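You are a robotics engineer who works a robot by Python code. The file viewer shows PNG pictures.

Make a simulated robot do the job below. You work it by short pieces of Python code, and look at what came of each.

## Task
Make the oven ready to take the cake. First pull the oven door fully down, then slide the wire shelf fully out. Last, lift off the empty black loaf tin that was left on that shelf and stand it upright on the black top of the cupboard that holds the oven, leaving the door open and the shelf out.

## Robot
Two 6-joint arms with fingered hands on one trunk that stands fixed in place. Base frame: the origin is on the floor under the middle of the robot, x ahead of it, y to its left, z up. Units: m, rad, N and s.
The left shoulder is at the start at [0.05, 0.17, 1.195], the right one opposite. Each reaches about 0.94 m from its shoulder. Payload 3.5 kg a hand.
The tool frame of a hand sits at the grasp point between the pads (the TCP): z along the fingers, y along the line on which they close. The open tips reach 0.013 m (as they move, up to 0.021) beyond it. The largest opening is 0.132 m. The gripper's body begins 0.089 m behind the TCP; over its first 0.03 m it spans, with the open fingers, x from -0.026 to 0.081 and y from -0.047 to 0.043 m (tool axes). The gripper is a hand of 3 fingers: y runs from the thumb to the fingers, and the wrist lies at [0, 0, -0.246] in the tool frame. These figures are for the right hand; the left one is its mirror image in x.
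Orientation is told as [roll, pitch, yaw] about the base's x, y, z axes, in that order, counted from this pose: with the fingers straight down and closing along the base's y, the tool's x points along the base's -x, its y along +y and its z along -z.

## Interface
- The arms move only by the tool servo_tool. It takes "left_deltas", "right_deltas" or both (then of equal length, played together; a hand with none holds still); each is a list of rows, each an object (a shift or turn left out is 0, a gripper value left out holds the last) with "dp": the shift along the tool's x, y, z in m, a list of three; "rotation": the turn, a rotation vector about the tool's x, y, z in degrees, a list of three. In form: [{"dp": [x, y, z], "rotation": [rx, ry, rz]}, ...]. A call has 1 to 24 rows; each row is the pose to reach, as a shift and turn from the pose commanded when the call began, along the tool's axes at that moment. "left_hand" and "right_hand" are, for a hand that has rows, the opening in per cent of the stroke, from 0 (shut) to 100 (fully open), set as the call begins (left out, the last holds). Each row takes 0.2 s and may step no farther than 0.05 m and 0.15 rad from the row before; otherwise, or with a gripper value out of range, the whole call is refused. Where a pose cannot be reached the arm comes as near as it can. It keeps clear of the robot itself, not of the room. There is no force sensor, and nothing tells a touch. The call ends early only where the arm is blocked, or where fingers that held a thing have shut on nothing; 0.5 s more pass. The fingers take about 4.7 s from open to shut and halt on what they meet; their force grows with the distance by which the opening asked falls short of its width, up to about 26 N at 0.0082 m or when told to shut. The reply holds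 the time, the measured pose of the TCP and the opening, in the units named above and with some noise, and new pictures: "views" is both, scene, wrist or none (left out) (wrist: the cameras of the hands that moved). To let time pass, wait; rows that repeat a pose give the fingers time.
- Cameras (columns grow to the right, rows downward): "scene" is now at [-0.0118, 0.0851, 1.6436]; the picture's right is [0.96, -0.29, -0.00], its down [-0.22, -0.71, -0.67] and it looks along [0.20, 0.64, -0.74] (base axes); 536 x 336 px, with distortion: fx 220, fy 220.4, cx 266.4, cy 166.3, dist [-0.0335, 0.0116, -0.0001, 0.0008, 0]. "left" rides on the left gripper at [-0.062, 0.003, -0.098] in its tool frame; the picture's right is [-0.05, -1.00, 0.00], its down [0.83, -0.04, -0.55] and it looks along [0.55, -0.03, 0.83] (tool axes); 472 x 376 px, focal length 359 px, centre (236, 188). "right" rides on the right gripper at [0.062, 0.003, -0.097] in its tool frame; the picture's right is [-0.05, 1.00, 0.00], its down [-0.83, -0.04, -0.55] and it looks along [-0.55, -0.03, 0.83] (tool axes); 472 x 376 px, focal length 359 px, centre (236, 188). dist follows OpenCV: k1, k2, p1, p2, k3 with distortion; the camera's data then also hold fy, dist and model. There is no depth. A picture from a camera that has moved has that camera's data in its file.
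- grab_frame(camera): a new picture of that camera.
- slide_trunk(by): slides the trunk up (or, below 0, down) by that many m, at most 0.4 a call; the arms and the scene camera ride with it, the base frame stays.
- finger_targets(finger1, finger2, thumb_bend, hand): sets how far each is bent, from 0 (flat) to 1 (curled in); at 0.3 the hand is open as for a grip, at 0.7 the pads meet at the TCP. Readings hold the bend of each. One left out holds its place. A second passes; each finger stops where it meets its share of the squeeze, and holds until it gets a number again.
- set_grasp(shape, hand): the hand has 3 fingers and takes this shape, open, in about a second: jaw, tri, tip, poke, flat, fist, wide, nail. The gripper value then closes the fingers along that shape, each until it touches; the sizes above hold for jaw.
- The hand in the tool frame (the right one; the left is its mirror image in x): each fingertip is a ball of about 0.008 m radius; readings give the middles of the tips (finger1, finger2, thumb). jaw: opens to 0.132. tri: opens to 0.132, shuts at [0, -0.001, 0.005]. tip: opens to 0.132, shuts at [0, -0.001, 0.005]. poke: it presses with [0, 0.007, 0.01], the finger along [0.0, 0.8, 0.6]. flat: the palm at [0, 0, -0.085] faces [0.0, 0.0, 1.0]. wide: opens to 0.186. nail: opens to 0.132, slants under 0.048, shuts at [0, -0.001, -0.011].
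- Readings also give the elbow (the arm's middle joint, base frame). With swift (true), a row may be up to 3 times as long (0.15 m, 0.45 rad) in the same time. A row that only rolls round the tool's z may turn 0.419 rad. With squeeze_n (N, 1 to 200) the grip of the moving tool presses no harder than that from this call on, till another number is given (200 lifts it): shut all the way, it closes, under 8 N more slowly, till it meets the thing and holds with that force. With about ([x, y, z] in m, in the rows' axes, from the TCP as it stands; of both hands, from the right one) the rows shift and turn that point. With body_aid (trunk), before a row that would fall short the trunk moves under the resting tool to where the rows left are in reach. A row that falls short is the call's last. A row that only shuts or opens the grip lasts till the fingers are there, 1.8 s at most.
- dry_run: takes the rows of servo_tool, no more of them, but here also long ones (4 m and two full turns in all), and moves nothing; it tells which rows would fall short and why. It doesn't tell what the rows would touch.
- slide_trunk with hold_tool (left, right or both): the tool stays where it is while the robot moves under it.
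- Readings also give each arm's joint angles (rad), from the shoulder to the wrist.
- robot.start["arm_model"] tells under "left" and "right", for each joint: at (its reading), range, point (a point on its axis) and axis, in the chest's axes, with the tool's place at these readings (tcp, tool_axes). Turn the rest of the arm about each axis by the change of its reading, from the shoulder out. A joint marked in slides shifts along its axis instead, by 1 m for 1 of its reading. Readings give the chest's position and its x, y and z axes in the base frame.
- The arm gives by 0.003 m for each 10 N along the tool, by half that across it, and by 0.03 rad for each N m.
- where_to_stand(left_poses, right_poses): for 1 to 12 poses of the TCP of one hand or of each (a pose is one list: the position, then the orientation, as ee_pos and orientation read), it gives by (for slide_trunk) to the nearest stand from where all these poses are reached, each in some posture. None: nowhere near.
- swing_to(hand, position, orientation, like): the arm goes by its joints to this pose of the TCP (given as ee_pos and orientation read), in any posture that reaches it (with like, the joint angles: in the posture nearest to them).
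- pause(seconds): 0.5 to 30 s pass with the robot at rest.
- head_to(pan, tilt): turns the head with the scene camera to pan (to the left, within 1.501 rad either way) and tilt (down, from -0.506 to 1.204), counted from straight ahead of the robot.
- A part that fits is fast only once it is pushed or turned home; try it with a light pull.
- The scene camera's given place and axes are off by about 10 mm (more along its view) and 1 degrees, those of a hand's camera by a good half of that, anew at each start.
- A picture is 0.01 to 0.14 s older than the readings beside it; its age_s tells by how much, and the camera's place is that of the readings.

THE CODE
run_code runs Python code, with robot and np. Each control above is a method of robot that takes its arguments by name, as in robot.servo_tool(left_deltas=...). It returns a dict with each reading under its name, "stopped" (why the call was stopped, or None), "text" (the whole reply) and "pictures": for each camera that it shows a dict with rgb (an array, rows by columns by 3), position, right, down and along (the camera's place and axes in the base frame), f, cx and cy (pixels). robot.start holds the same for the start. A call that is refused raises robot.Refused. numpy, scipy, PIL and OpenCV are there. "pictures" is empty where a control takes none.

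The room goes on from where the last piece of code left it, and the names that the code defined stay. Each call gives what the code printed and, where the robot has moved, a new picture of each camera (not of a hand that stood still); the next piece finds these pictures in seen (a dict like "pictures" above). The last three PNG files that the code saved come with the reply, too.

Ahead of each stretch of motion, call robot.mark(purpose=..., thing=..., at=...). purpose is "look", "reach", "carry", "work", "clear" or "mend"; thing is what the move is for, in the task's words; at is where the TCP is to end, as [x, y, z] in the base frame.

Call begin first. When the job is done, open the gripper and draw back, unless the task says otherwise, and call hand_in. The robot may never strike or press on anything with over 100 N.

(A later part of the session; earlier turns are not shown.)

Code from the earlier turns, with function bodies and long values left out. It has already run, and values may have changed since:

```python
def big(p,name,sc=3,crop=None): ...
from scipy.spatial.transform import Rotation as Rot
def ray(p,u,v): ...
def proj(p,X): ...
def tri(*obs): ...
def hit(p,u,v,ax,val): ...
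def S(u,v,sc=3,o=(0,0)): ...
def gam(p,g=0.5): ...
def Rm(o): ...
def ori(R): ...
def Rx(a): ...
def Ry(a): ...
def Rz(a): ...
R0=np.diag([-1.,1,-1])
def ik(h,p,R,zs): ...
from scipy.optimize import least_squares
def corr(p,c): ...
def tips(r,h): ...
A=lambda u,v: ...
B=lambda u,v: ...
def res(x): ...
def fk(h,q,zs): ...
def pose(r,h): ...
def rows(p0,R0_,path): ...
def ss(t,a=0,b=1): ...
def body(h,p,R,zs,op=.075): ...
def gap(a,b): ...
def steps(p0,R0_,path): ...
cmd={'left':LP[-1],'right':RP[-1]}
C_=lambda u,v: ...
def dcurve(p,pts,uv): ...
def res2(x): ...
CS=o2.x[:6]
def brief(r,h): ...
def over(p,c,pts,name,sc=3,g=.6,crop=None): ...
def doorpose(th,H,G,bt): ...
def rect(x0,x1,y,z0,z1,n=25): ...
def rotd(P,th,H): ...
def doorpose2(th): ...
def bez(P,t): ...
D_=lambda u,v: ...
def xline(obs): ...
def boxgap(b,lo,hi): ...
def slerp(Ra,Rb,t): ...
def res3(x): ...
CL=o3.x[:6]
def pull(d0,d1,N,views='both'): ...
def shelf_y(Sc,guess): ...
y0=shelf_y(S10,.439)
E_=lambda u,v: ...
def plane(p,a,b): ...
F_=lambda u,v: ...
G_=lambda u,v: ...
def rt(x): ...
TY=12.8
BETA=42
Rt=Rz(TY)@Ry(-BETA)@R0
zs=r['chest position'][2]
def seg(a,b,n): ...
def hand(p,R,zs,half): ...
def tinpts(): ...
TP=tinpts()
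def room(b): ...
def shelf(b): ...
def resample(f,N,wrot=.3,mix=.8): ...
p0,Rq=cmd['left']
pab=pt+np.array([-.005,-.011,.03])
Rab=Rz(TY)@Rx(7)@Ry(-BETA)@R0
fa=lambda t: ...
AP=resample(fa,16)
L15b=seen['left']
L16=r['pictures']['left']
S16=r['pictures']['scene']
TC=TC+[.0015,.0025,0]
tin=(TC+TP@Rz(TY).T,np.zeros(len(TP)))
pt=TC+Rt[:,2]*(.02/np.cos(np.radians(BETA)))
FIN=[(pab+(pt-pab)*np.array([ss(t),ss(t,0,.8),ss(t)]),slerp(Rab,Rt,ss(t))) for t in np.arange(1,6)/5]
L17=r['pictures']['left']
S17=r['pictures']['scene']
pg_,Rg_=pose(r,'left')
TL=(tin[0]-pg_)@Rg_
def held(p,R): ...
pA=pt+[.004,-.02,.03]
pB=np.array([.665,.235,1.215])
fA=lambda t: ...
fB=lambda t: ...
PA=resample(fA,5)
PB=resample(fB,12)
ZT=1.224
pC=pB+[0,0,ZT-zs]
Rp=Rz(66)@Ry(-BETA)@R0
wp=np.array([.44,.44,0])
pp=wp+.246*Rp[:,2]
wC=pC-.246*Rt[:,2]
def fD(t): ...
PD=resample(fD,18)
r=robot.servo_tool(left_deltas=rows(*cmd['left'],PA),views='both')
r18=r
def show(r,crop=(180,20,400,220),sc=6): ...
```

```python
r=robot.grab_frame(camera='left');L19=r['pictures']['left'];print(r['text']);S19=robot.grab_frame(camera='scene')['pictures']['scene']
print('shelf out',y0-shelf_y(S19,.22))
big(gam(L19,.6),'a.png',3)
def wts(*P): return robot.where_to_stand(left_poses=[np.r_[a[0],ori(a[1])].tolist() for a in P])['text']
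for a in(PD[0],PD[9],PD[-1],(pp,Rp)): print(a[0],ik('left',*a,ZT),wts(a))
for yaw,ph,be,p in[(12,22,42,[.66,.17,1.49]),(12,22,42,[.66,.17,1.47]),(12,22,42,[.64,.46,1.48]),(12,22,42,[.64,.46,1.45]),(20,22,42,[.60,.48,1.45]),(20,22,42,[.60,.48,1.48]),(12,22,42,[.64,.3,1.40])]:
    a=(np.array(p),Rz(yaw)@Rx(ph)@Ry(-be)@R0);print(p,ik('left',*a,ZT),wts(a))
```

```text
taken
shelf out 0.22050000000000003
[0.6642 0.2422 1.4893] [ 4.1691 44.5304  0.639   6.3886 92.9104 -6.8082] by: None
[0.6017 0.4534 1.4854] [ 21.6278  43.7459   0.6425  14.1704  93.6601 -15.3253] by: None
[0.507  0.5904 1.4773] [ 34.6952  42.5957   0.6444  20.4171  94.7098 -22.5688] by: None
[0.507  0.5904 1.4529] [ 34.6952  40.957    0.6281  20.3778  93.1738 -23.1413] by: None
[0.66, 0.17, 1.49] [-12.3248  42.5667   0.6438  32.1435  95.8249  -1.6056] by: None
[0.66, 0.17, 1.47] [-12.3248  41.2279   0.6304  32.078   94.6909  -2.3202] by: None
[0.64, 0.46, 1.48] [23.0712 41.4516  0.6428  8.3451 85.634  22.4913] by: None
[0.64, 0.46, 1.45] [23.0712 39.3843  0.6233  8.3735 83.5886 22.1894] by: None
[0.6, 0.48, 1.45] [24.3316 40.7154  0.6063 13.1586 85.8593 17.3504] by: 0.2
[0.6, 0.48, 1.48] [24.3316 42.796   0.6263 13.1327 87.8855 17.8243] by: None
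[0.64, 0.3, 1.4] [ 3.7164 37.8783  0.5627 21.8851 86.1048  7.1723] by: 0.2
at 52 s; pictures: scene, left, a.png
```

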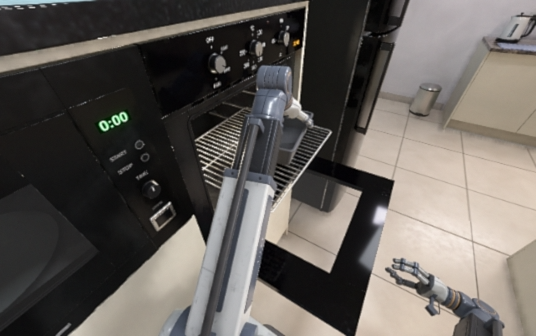

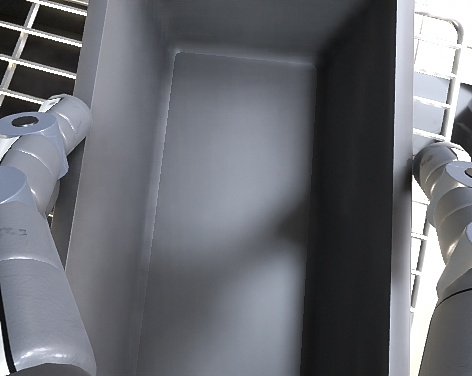

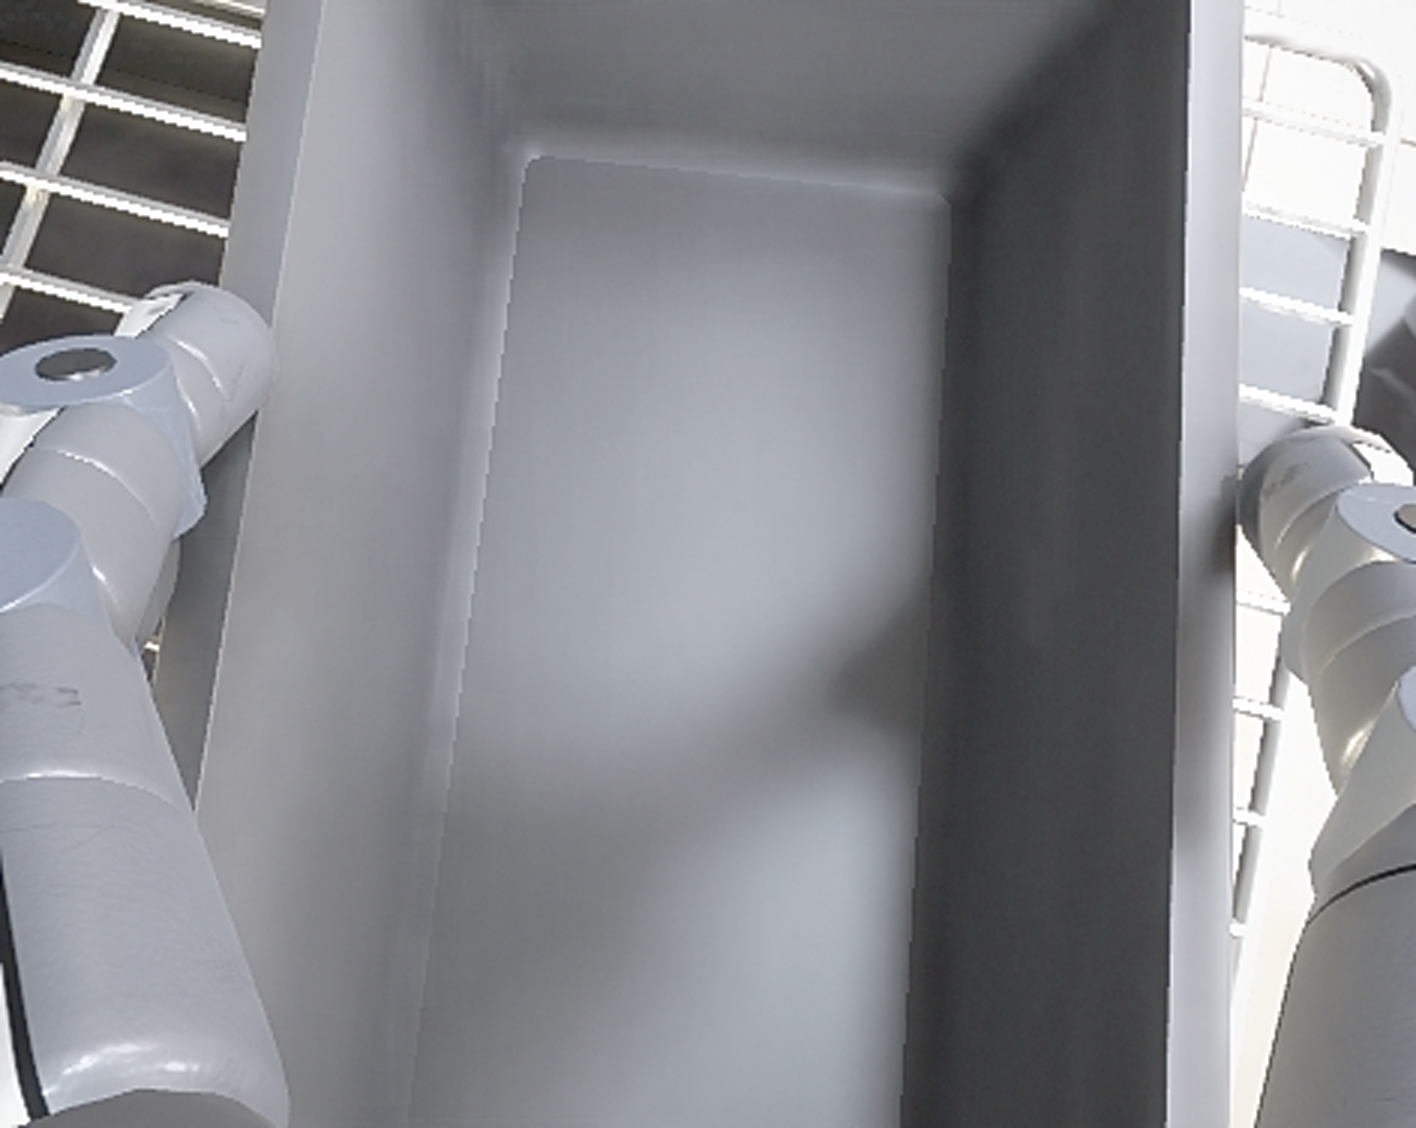

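```python
l19=corr(L19,CL);l16=corr(L16,CL);l17=corr(L17,CL)
def fit_tin(l,far_o,far_i,near_i,near_o,end,z=1.051):
    Hh=lambda L,z=z:np.array([hit(l,*S(*a),2,z) for a in L])
    a,b,c,d=Hh(far_o),Hh(far_i),Hh(near_i),Hh(near_o)
    yaws=[np.degrees(np.arctan2(*(q[0]-q[1])[[1,0]])) for q in(a,b,c,d)];M=Rz(np.mean(yaws))
    v=[(q@M)[:,1].mean() for q in(a,b,c,d)];e=(Hh(end,z-.068)@M)[:,0].mean()
    C=M@[e-.1035,(v[0]+v[3])/2,z];print(np.array(yaws),np.array(v)-(v[0]+v[3])/2,C);return C,np.mean(yaws)
fit_tin(l16,[(250,50),(146,940)],[(298,5),(195,1000)],[(1118,5),(1146,1120)],[(1177,5),(1214,1120)],[(560,150),(900,146)])
fit_tin(l17,[(147,40),(112,290)],[(221,5),(140,720)],[(1307,5),(1349,760)],[(1371,5),(1410,600)],[(540,86),(950,104)])
TC,TY=fit_tin(l19,[(262,20),(158,660)],[(323,5),(198,800)],[(1190,5),(1166,1120)],[(1244,60),(1232,1000)],[(560,158),(910,188)])
tin=(TC+TP@Rz(TY).T,np.zeros(len(TP)))
zs=r18['chest position'][2];cmd['left']=pose(r18,'left')
PH=20;Rw=Rz(TY)@Rx(PH)@Ry(-BETA)@R0
dep=.027;wall=.0575-dep*np.tan(np.radians(9.5))
pw=TC+Rz(TY)@[.0,-wall,-dep]-Rw@[0,-.0005,.0045];print(pw,ik('left',pw,Rw,zs))
for half in(.009,.03): b=hand(pw,Rw,zs,half);print(half,gap(b,(tin[0][:78],np.zeros(78))),shelf(b),room(b))
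dz=np.array([0,0,ZT-zs])
for yaw,p in[(12,[.66,.17,1.50]),(12,[.64,.47,1.49]),(20,[.60,.49,1.49]),(20,[.60,.49,1.445])]:
    a=(np.array(p),Rz(yaw)@Rx(PH)@Ry(-BETA)@R0);print(p,ik('left',*a,ZT),room(hand(*a,ZT,.01)),robot.dry_run(left_deltas=rows(*cmd['left'],[(a[0]-dz,a[1])]))['text'].split('\n')[0])
print(robot.dry_run(left_deltas=[{'dp':[0,0,0]}])['text'],tips(r18,'left'))
```

```text
[12.2636 12.6145 12.4286 12.3571] [ 0.0656  0.0586 -0.0579 -0.0656] [0.5903 0.34   1.051 ]
[11.8663 12.6707 12.4999 12.4875] [ 0.0662  0.0586 -0.059  -0.0662] [0.5907 0.3406 1.051 ]
[9.8283 9.6182 9.4407 9.4395] [ 0.0655  0.058  -0.058  -0.0655] [0.5938 0.3283 1.051 ]
[0.5998 0.2748 1.0273] [ 2.273  32.1347  0.4702 19.9872 80.608   4.6916]
0.009 0.012487097890753735 0.024854702389606582 0.12700703829890042
0.03 0.027957801281370383 0.0190612419175546 0.11843741333832096
[0.66, 0.17, 1.5] [-11.6654  43.5083   0.6504  30.2954  96.331   -2.1968] 0.18033241028037905 every row is in reach
[0.64, 0.47, 1.49] [24.8415 41.9507  0.6549  5.6976 86.538  22.623 ] 0.06721488005975285 every row is in reach
[0.6, 0.49, 1.49] [26.1891 43.3118  0.6382 10.4051 88.5703 17.9644] 0.06748685693792159 every row is in reach
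[0.6, 0.49, 1.445] [26.1891 40.2258  0.6082 10.4338 85.5352 17.4056] 0.02488323777222607 every row is in reach
every row is in reach
left fingertips at the last pose, as now bent (base frame): [[0.614, 0.392, 1.063], [0.591, 0.401, 1.05], [0.633, 0.261, 1.055]] [[0.6146 0.3954 1.0624]
 [0.5909 0.4027 1.0504]
 [0.6344 0.2595 1.0561]]
at 52 s; pictures: scene
```

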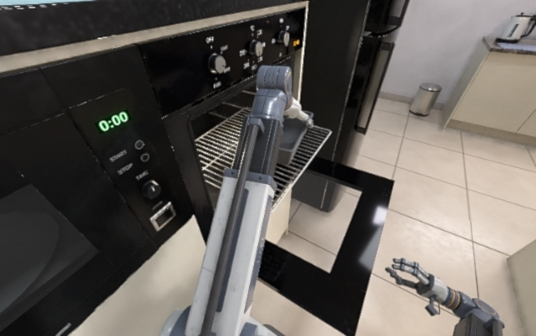

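```python
TC=TC+[.0015,0,0];tin=(TC+TP@Rz(TY).T,np.zeros(len(TP)))
wall=.0588-dep*np.tan(np.radians(9.5));pw=TC+Rz(TY)@[.0,-wall,-dep]-Rw@[0,-.0005,.0045]
p0,Rq=cmd['left'];pu=p0+[-.002,-.004,.016];Ru=slerp(Rq,Rw,.25)
U=[(p0+(pu-p0)*k,slerp(Rq,Ru,k)) for k in(.03,.45,1)]
fw=lambda t:(bez([pu,pu+[-.008,-.05,.012],pw+[0,-.012,.04],pw],t),slerp(Ru,Rw,ss(t,-.2,.8) if t>0 else 0))
fw=lambda t:(bez([pu,pu+[-.008,-.05,.012],pw+[0,-.012,.04],pw],t),slerp(Ru,Rw,1-(1-t)**2))
WP=resample(fw,14)
for i,a in enumerate(WP):
    hs=[max(.03,.077-k*.2*(i+1)) for k in(.014,.02)];print(a[0],np.array([(gap(b,tin),shelf(b),room(b)) for b in [hand(*a,zs,h) for h in hs]]).ravel())
robot.mark(purpose="mend",thing="black loaf tin",at=pw.tolist())
r=robot.servo_tool(left_deltas=rows(p0,Rq,U),left_hand=76);cmd['left']=U[-1];brief(r,'left');print(tips(r,'left'))
assert r['stopped'] is None and tips(r,'left')[:2,2].min()>1.065
r=robot.servo_tool(left_deltas=rows(*cmd['left'],WP),left_hand=22,views='both');cmd['left']=WP[-1];brief(r,'left');print(pw);r20=r
over(r['pictures']['left'],CL,np.r_[tin[0][:78],tin[0][-78:]],'a.png',3);over(r['pictures']['scene'],CS,np.r_[tin[0][:78],tips(r,'left')],'b.png',8,crop=(180,50,360,220))
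```

```text
[0.6127 0.3216 1.0762] [0.0105 0.0708 0.03   0.0103 0.0709 0.0304]
[0.6119 0.317  1.0772] [0.0129 0.0708 0.0347 0.0131 0.0711 0.0357]
[0.6109 0.3108 1.0782] [0.0168 0.0707 0.0415 0.0141 0.0712 0.0429]
[0.6097 0.3035 1.0789] [0.0197 0.07   0.0501 0.016  0.0708 0.0519]
[0.6083 0.2956 1.0789] [0.0233 0.0686 0.06   0.0184 0.0698 0.0622]
[0.6068 0.2875 1.0777] [0.0268 0.066  0.0706 0.0206 0.0676 0.0732]
[0.6052 0.2799 1.0745] [0.0296 0.0615 0.0813 0.022  0.0637 0.0842]
[0.6037 0.2734 1.0681] [0.0322 0.0541 0.0916 0.0229 0.0569 0.095 ]
[0.6026 0.2699 1.0588] [0.034  0.0443 0.0997 0.0233 0.0478 0.1037]
[0.6019 0.2694 1.0495] [0.0352 0.0353 0.1051 0.0234 0.0393 0.1096]
[0.6016 0.2702 1.0413] [0.0354 0.0277 0.1089 0.0223 0.0322 0.1141]
[0.6015 0.2716 1.0347] [0.0322 0.0219 0.112  0.0192 0.0265 0.1173]
[0.6015 0.2728 1.0299] [0.0286 0.0181 0.1145 0.0182 0.0217 0.1187]
[0.6015 0.2736 1.0273] [0.0255 0.0164 0.1163 0.0177 0.0191 0.1195]
None t 53.4 zs 0.949
ee_pos [0.6125, 0.3247, 1.0749]
orientation [0.12, -0.732, 0.129]
opening 0.1371
bend [0.28, 0.25, 0.31]
fingertips [[-0.012, 0.0759, 0.0027], [0.0119, 0.0798, 0.002], [0.0002, -0.0783, 0.0027]]
joint angles [0.251, 2.21, 0.0, 0.098, -0.038, -1.471, 1.484]
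[]
[[0.6074 0.4003 1.0877]
 [0.5885 0.4017 1.0726]
 [0.6303 0.2489 1.0658]]
None t 56.6 zs 0.9491
ee_pos [0.6009, 0.2739, 1.0269]
orientation [0.453, -0.678, -0.125]
opening 0.0408
bend [0.58, 0.58, 0.58]
fingertips [[-0.0118, 0.0277, 0.0045], [0.0124, 0.0283, 0.0044], [0.0002, -0.03, 0.0038]]
joint angles [0.035, 2.131, 0.0, 0.051, -0.354, -1.412, 1.496]
[]
[0.6015 0.2736 1.0273]
at 57 s; pictures: scene, left, a.png, b.png
```

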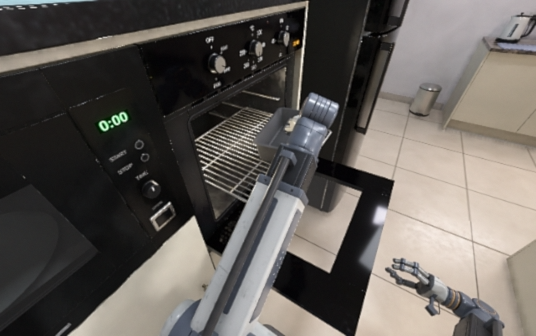

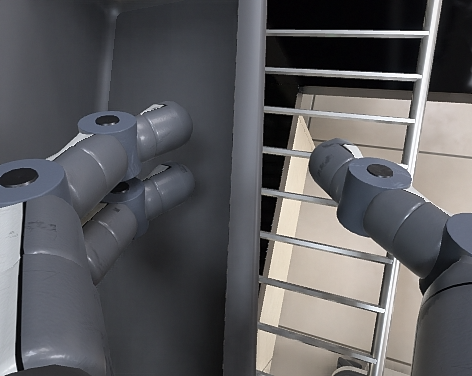

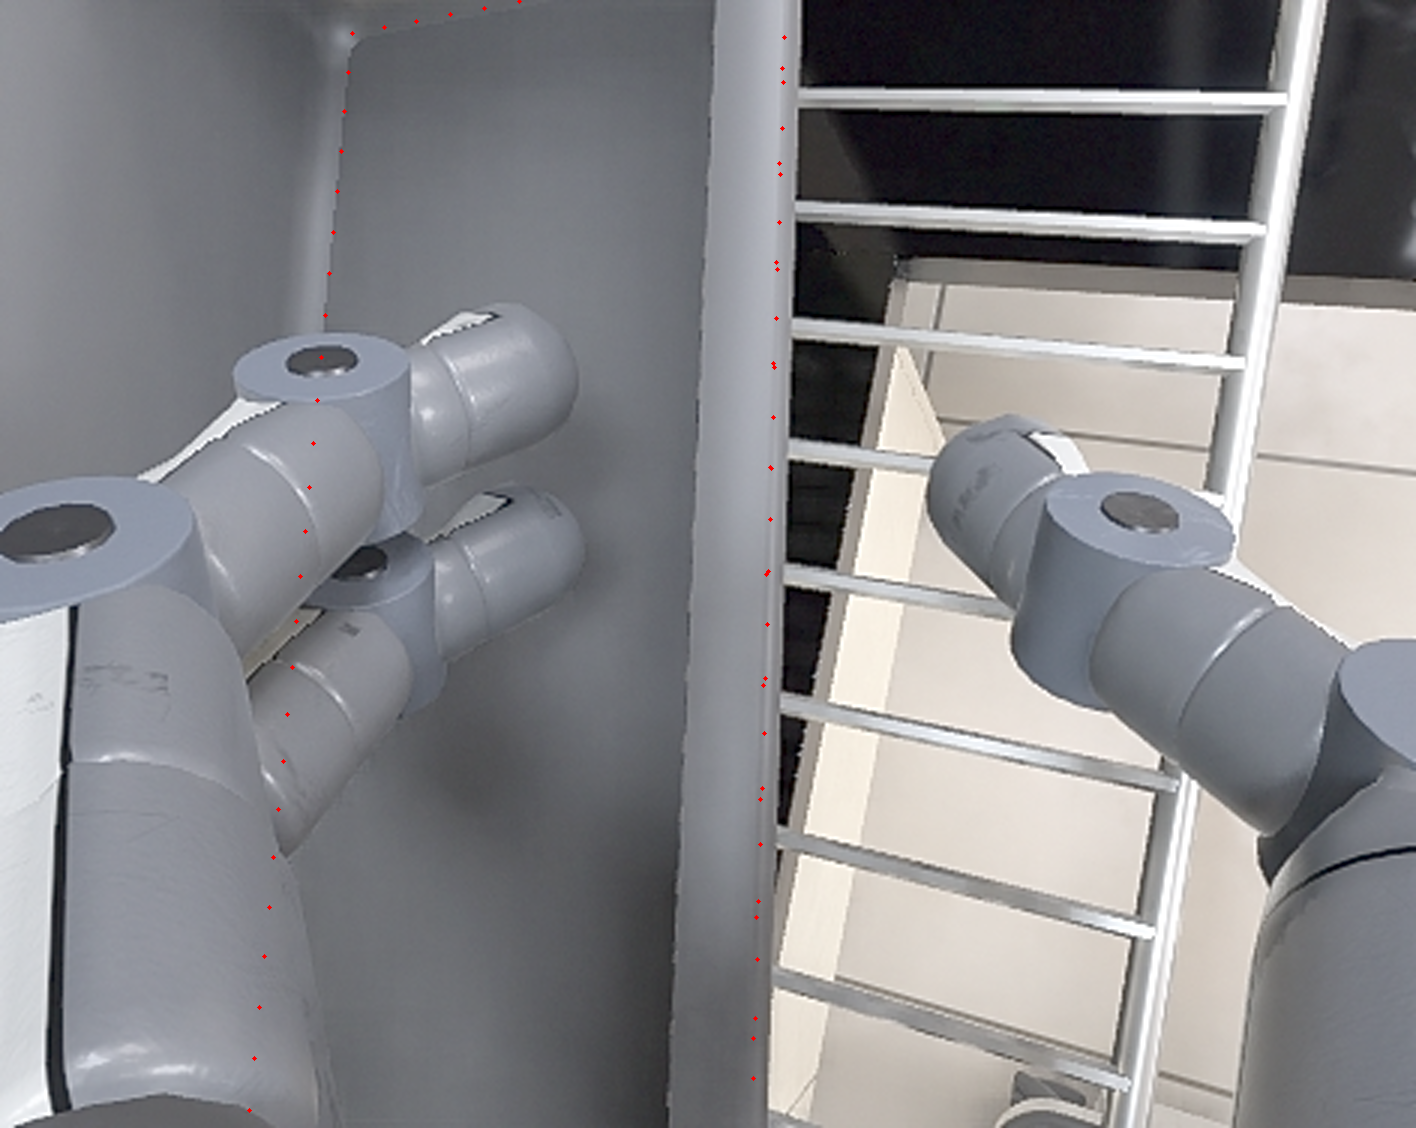

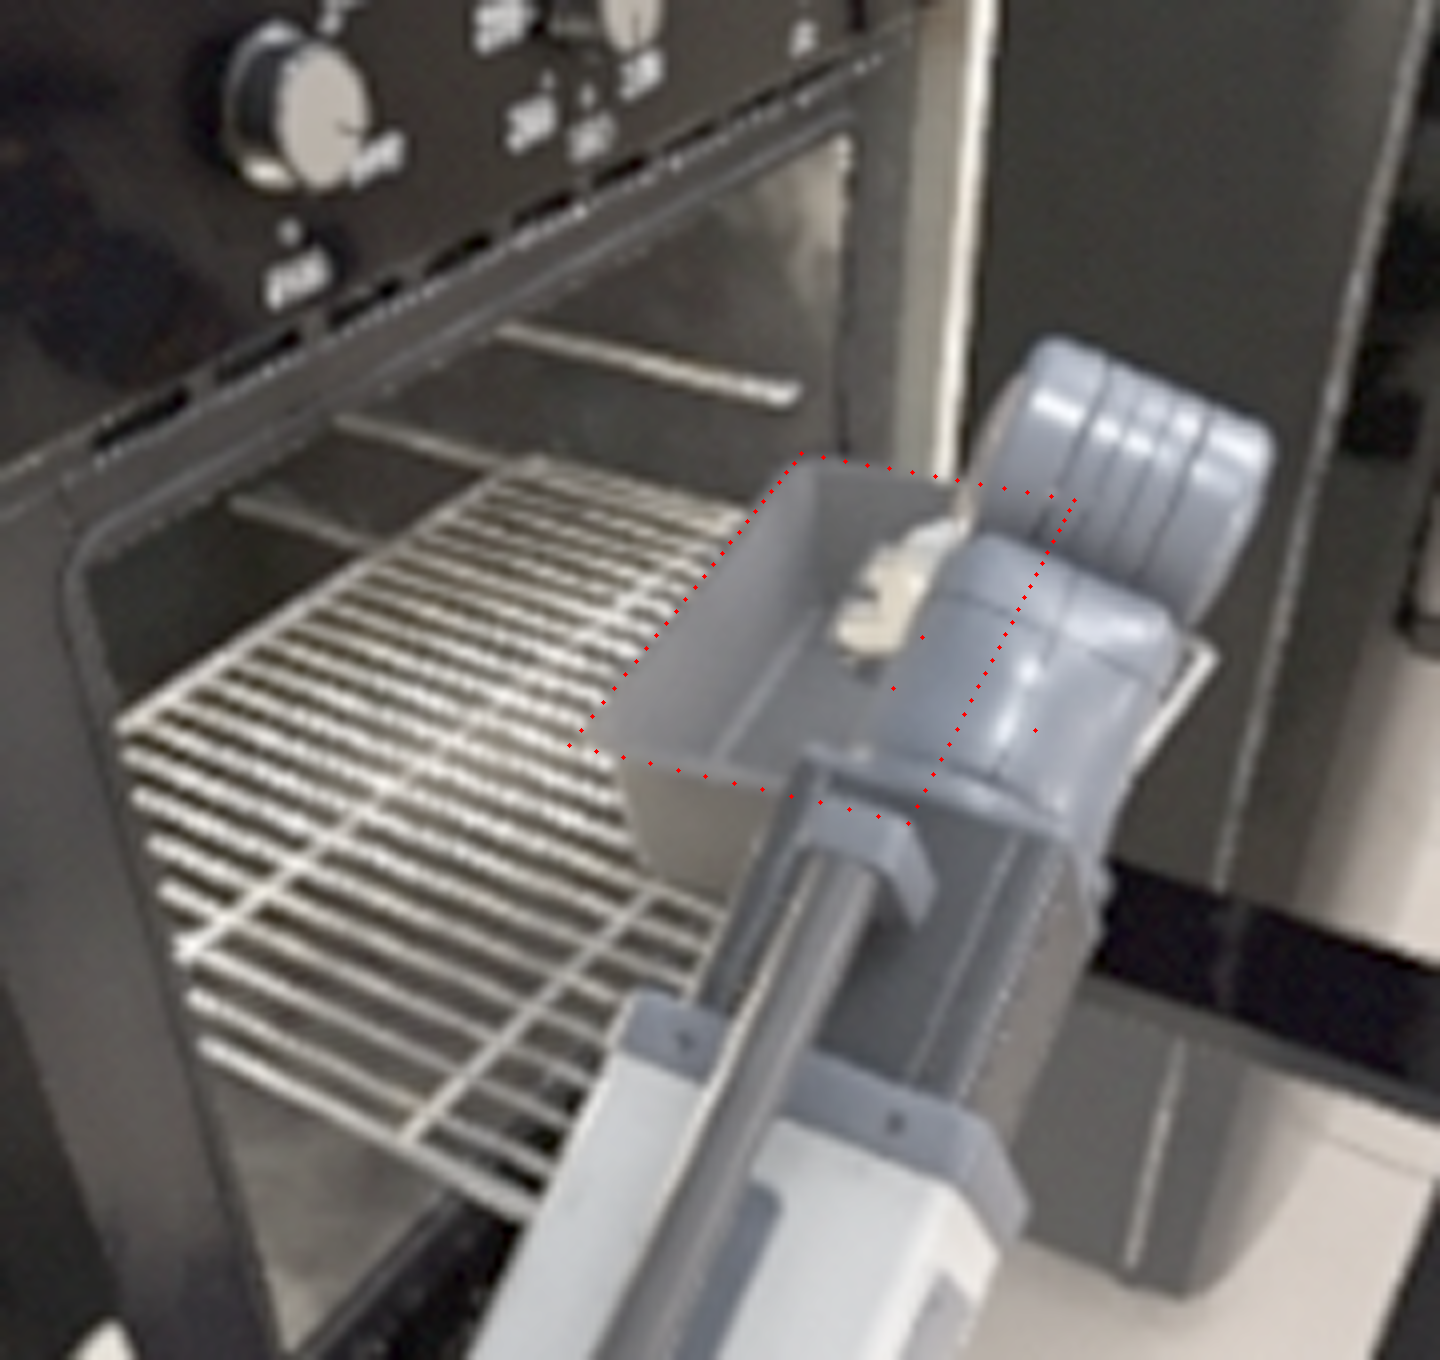

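```python
r=robot.servo_tool(left_deltas=[{'dp':[0,0,0]}],left_hand=0,squeeze_n=200,views='wrist');brief(r,'left');r21=r
pg_,Rg_=pose(r,'left');TL=(tin[0]-pg_)@Rg_
over(r['pictures']['left'],CL,np.r_[tin[0][:78],tin[0][-78:]],'c.png',3)
if r['left_opening']<.009 and r['stopped'] is None:
    robot.mark(purpose="carry",thing="black loaf tin",at=[.62,.48,1.447])
    PA=[(pw+[0,0,.03*ss(t)],Rw) for t in np.arange(1,7)/6]
    r=robot.servo_tool(left_deltas=rows(*cmd['left'],PA),views='both');r22=r;cmd['left']=PA[-1];brief(r,'left');show(r)
```

```text
None t 58.5 zs 0.949
ee_pos [0.6009, 0.2729, 1.0262]
orientation [0.453, -0.678, -0.125]
opening 0.0005
bend [0.69, 0.71, 0.71]
fingertips [[-0.0114, 0.0104, 0.0051], [0.0123, 0.0073, 0.0049], [-0.0008, -0.007, 0.0033]]
joint angles [0.035, 2.131, 0.0, 0.051, -0.354, -1.412, 1.496]
[]
None t 60.1 zs 0.949
ee_pos [0.6017, 0.271, 1.0554]
orientation [0.454, -0.679, -0.126]
opening 0.0004
bend [0.68, 0.7, 0.72]
fingertips [[-0.0124, 0.0113, 0.0057], [0.0123, 0.0073, 0.0049], [-0.0001, -0.0051, 0.0015]]
joint angles [0.031, 2.183, 0.0, 0.068, -0.354, -1.459, 1.482]
[]
at 60 s; pictures: scene, left, c.png, a.png, b.png
```

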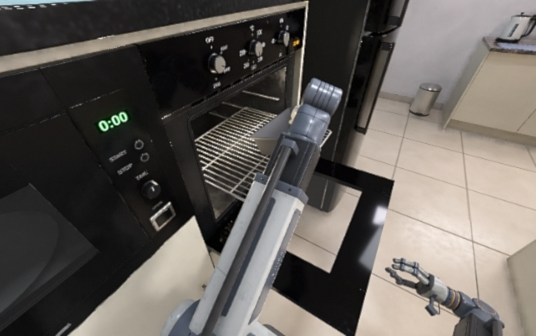

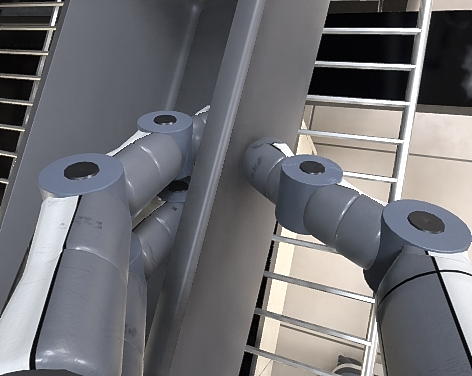

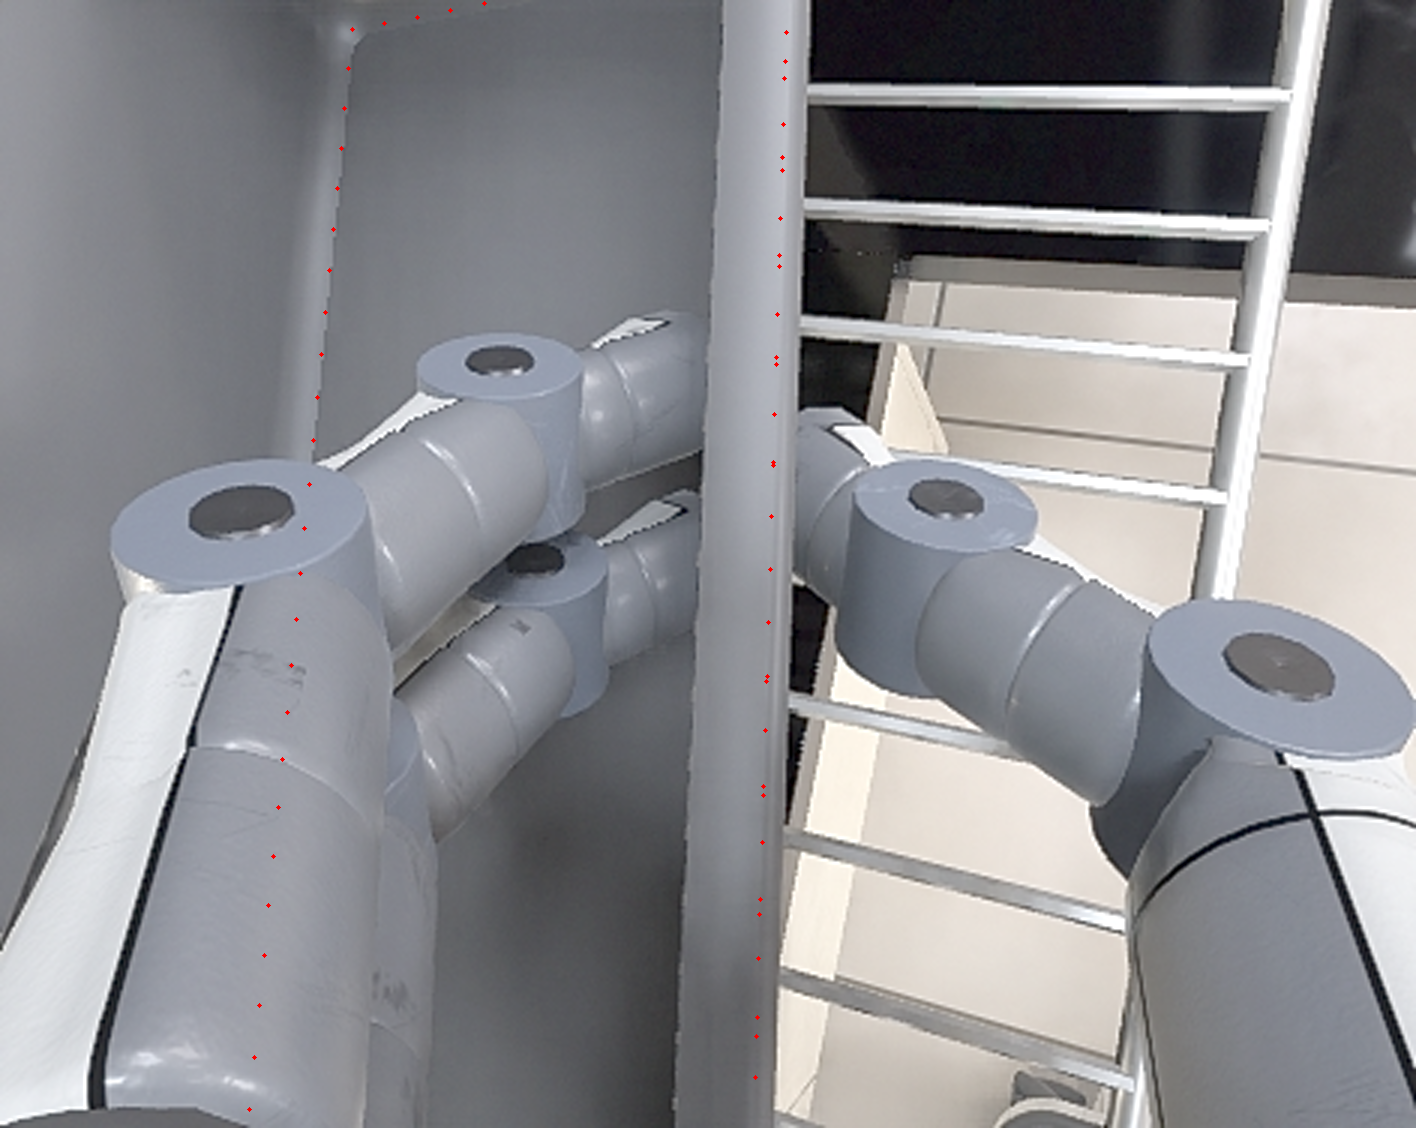

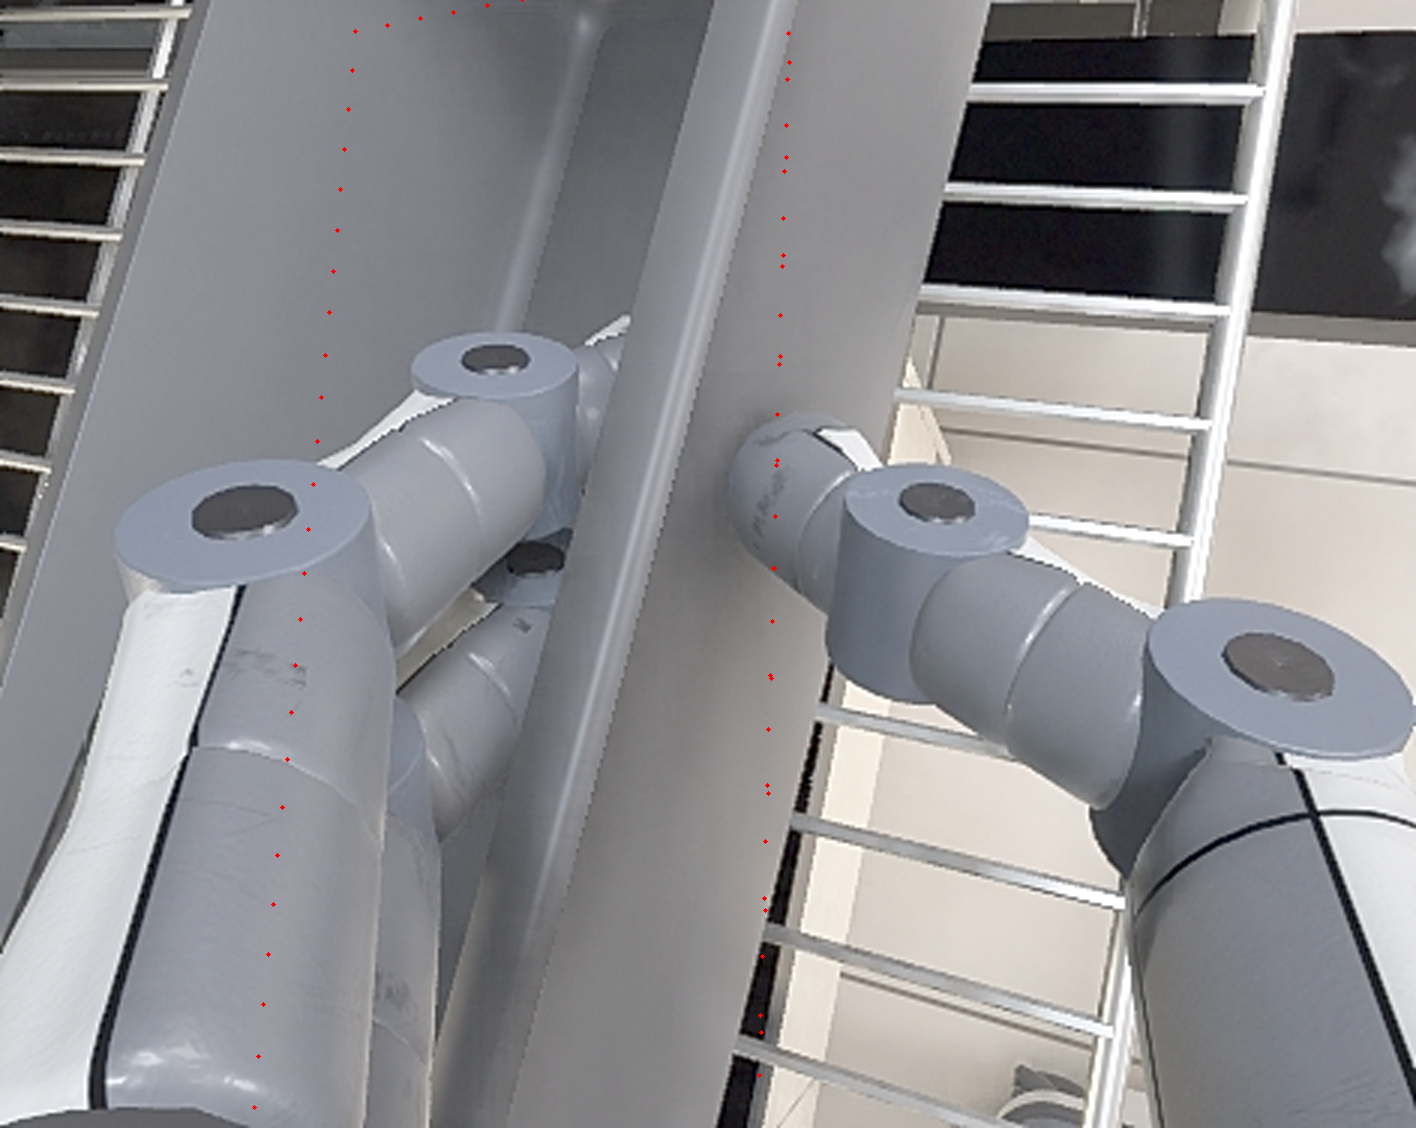

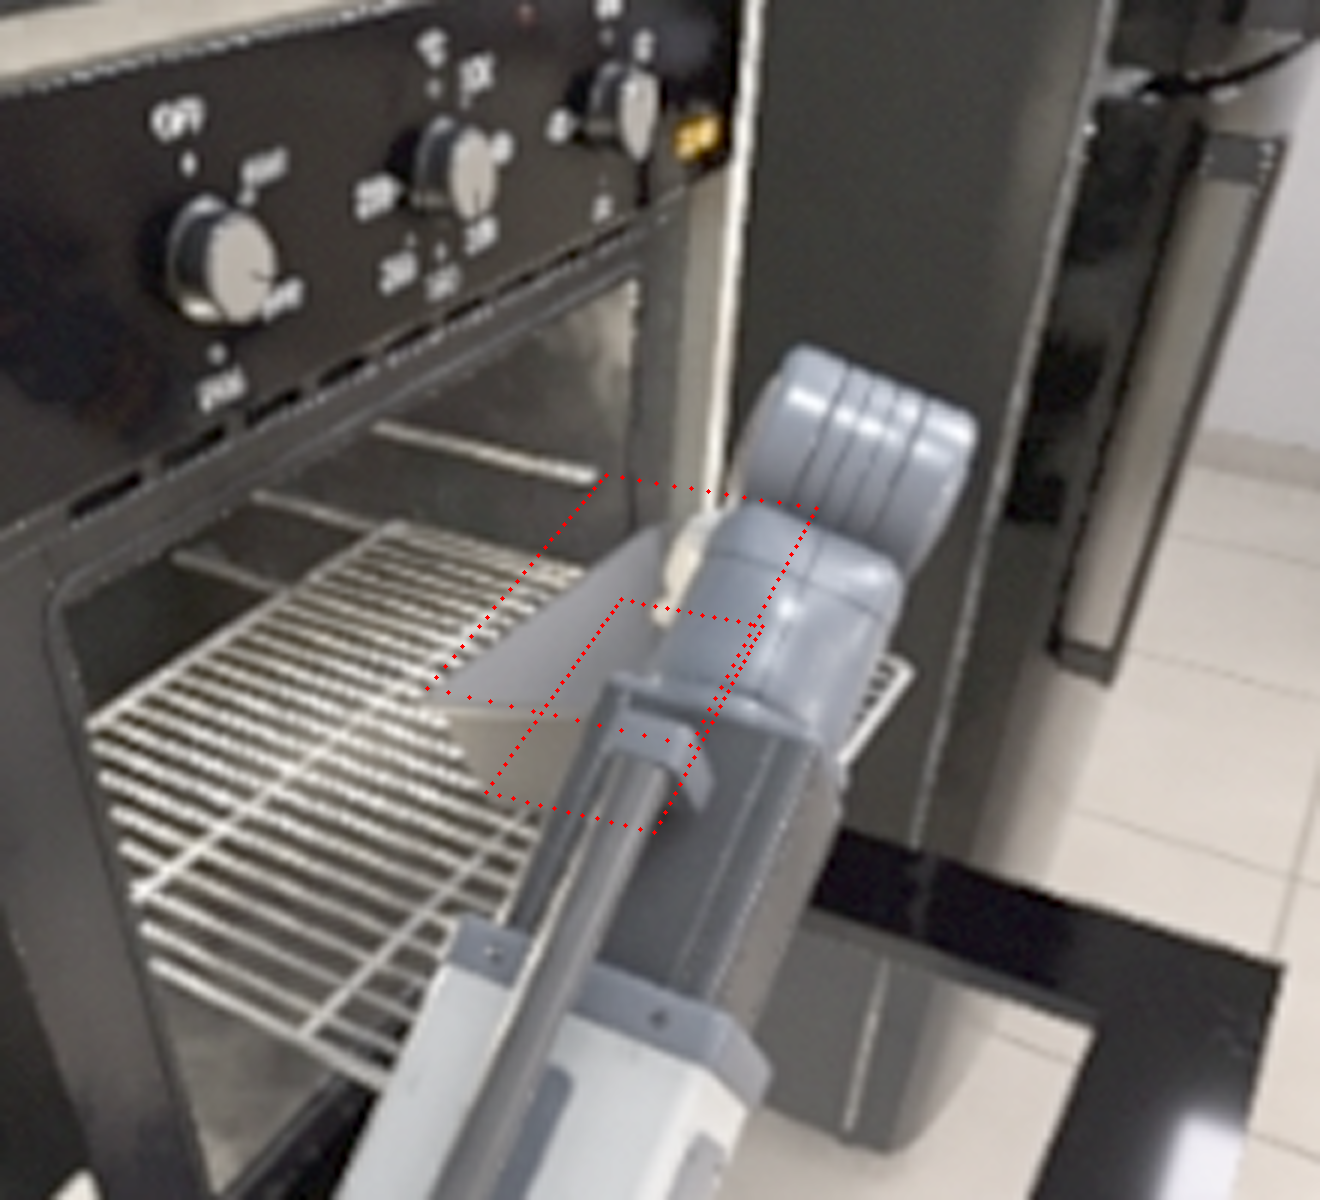

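```python
def xl(y,z): return np.c_[np.linspace(-.14,.14,60),np.full(60,y),np.full(60,z)]
def yl(x,z): return np.c_[np.full(60,x),np.linspace(-.08,.08,60),np.full(60,z)]
EDG={'fo':xl(.0655,-.001),'fi':xl(.058,0),'ni':xl(-.058,0),'no':xl(-.0655,-.002),'ff':xl(.0432,-.068),'nb':xl(-.047,-.067),'e0':yl(-.126,-.001),'e1':yl(.126,-.001),'fe':yl(.1025,-.068)}
def dline(p,P,uv):
    n=np.cross(P[0]-p['position'],P[-1]-p['position']);n/=np.linalg.norm(n);return ray(p,*uv)[1]@n*p['f']
def fit6(obs,pts,C0,M0):
    def f(x):
        C=C0+x[:3];M=Rot.from_rotvec(x[3:]).as_matrix()@M0;e=list(x[:3]/.05)+list(x[3:]/.5)
        for p,k,L in obs: e+=[dline(p,C+EDG[k]@M.T,uv) for uv in L]
        for p,X,uv in pts: e+=list(proj(p,C+M@X)[0]-uv)
        return e
    o=least_squares(f,np.zeros(6));C=C0+o.x[:3];M=Rot.from_rotvec(o.x[3:]).as_matrix()@M0
    print('rms',np.sqrt(np.mean(np.square(o.fun))),C,Rot.from_matrix(M).as_euler('xyz',degrees=True),'bottom z',np.array([(C+M@[a*.104,b*.045,-.07])[2] for a in(-1,1) for b in(-1,1)]));return C,M
l=corr(r21['pictures']['left'],CL);SS=lambda L:[S(*a) for a in L]
C21,M21=fit6([(l,'ni',SS([(723,5),(674,1120)])),(l,'no',SS([(809,5),(774,1120)])),(l,'ff',SS([(352,60),(314,460)]))],[(l,[.1025,.0432,-.068],S(355,34))],TC,Rz(TY))
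l=corr(r22['pictures']['left'],CL);sc=corr(r22['pictures']['scene'],CS);K_=lambda L:[S(*a,6,(180,20)) for a in L]
C22,M22=fit6([(l,'ni',SS([(713,5),(558,600),(440,1025)])),(l,'no',SS([(797,5),(660,550),(509,1120)])),(l,'ff',SS([(598,40),(524,325)])),(l,'fo',SS([(191,5),(22,560)])),(l,'fi',SS([(210,5),(3,695)])),(l,'nb',SS([(989,5),(718,1120)])),(sc,'fo',K_([(470,665),(630,540)])),(sc,'e0',K_([(470,714),(580,716)]))],[(l,[.1025,.0432,-.068],S(603,24))],TC+[0,0,.02],Rz(TY))
print(Rot.from_matrix(Rw.T@M22@M21.T@Rw).as_rotvec(degrees=True))
print((tips(r21,'left')-C21)@M21,(tips(r22,'left')-C22)@M22)
p,R=pose(r22,'left');print((p+np.array([[-.012,.029,-.011],[.012,.026,-.011],[-.012,.047,-.041],[.012,.044,-.041]])@R.T-C22)@M22)
```

```text
rms 0.06217659435449453 [0.5906 0.3249 1.0583] [-2.1922 -0.3531  9.2155] bottom z [0.9894 0.986  0.9907 0.9873]
rms 0.9854021812634097 [0.6046 0.3325 1.0669] [-18.6824  -0.2417  -3.2543] bottom z [1.0145 0.9857 1.0154 0.9866]
[20.4882 -2.3764 -1.7558]
[[ 0.0135 -0.0434 -0.0267]
 [-0.0045 -0.0406 -0.0423]
 [ 0.0044 -0.0575 -0.0385]] [[ 0.0112 -0.0458 -0.0196]
 [-0.0077 -0.0431 -0.0358]
 [ 0.0026 -0.0577 -0.0345]]
[[-0.0028 -0.0423  0.0001]
 [-0.0208 -0.0386 -0.0155]
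 [-0.0243 -0.0468  0.0273]
 [-0.0423 -0.043   0.0117]]
at 60 s; pictures: none, as the robot has not moved
```

```python
p0,Rq=cmd['left'];N=9
PB=[(p0+[.004*ss(t,.3,1),-.02*ss(t,.3,1),.025*ss(t)],Rq@Rx(-30*ss(t))) for t in np.arange(1,N+1)/N]
print(ik('left',*PB[-1],zs),shelf(hand(*PB[-1],zs,.01)),steps(p0,Rq,PB))
d=robot.dry_run(left_deltas=rows(p0,Rq,PB))['text'];assert 'every row is in reach' in d,d
r=robot.servo_tool(left_deltas=rows(p0,Rq,PB),views='both');r23=r;cmd['left']=PB[-1];brief(r,'left')
p,R=pose(r22,'left');TL=(C22+TP@M22.T-p)@R
show(r)
```

```text
[-13.639   27.7596   0.5153  59.6435  88.367  -12.1908] 0.07737072248094345 (np.float64(0.006178004505573341), 0.08690734135445007)
None t 62.3 zs 0.949
ee_pos [0.606, 0.2536, 1.0825]
orientation [0.986, -0.679, -0.132]
opening 0.0
bend [0.68, 0.71, 0.72]
fingertips [[-0.0124, 0.0113, 0.0057], [0.0123, 0.0073, 0.0049], [0.0003, -0.0064, 0.0019]]
joint angles [-0.241, 2.056, 0.0, 0.094, -1.047, -1.545, 1.784]
[]
at 62 s; pictures: scene, left, a.png, b.png
```

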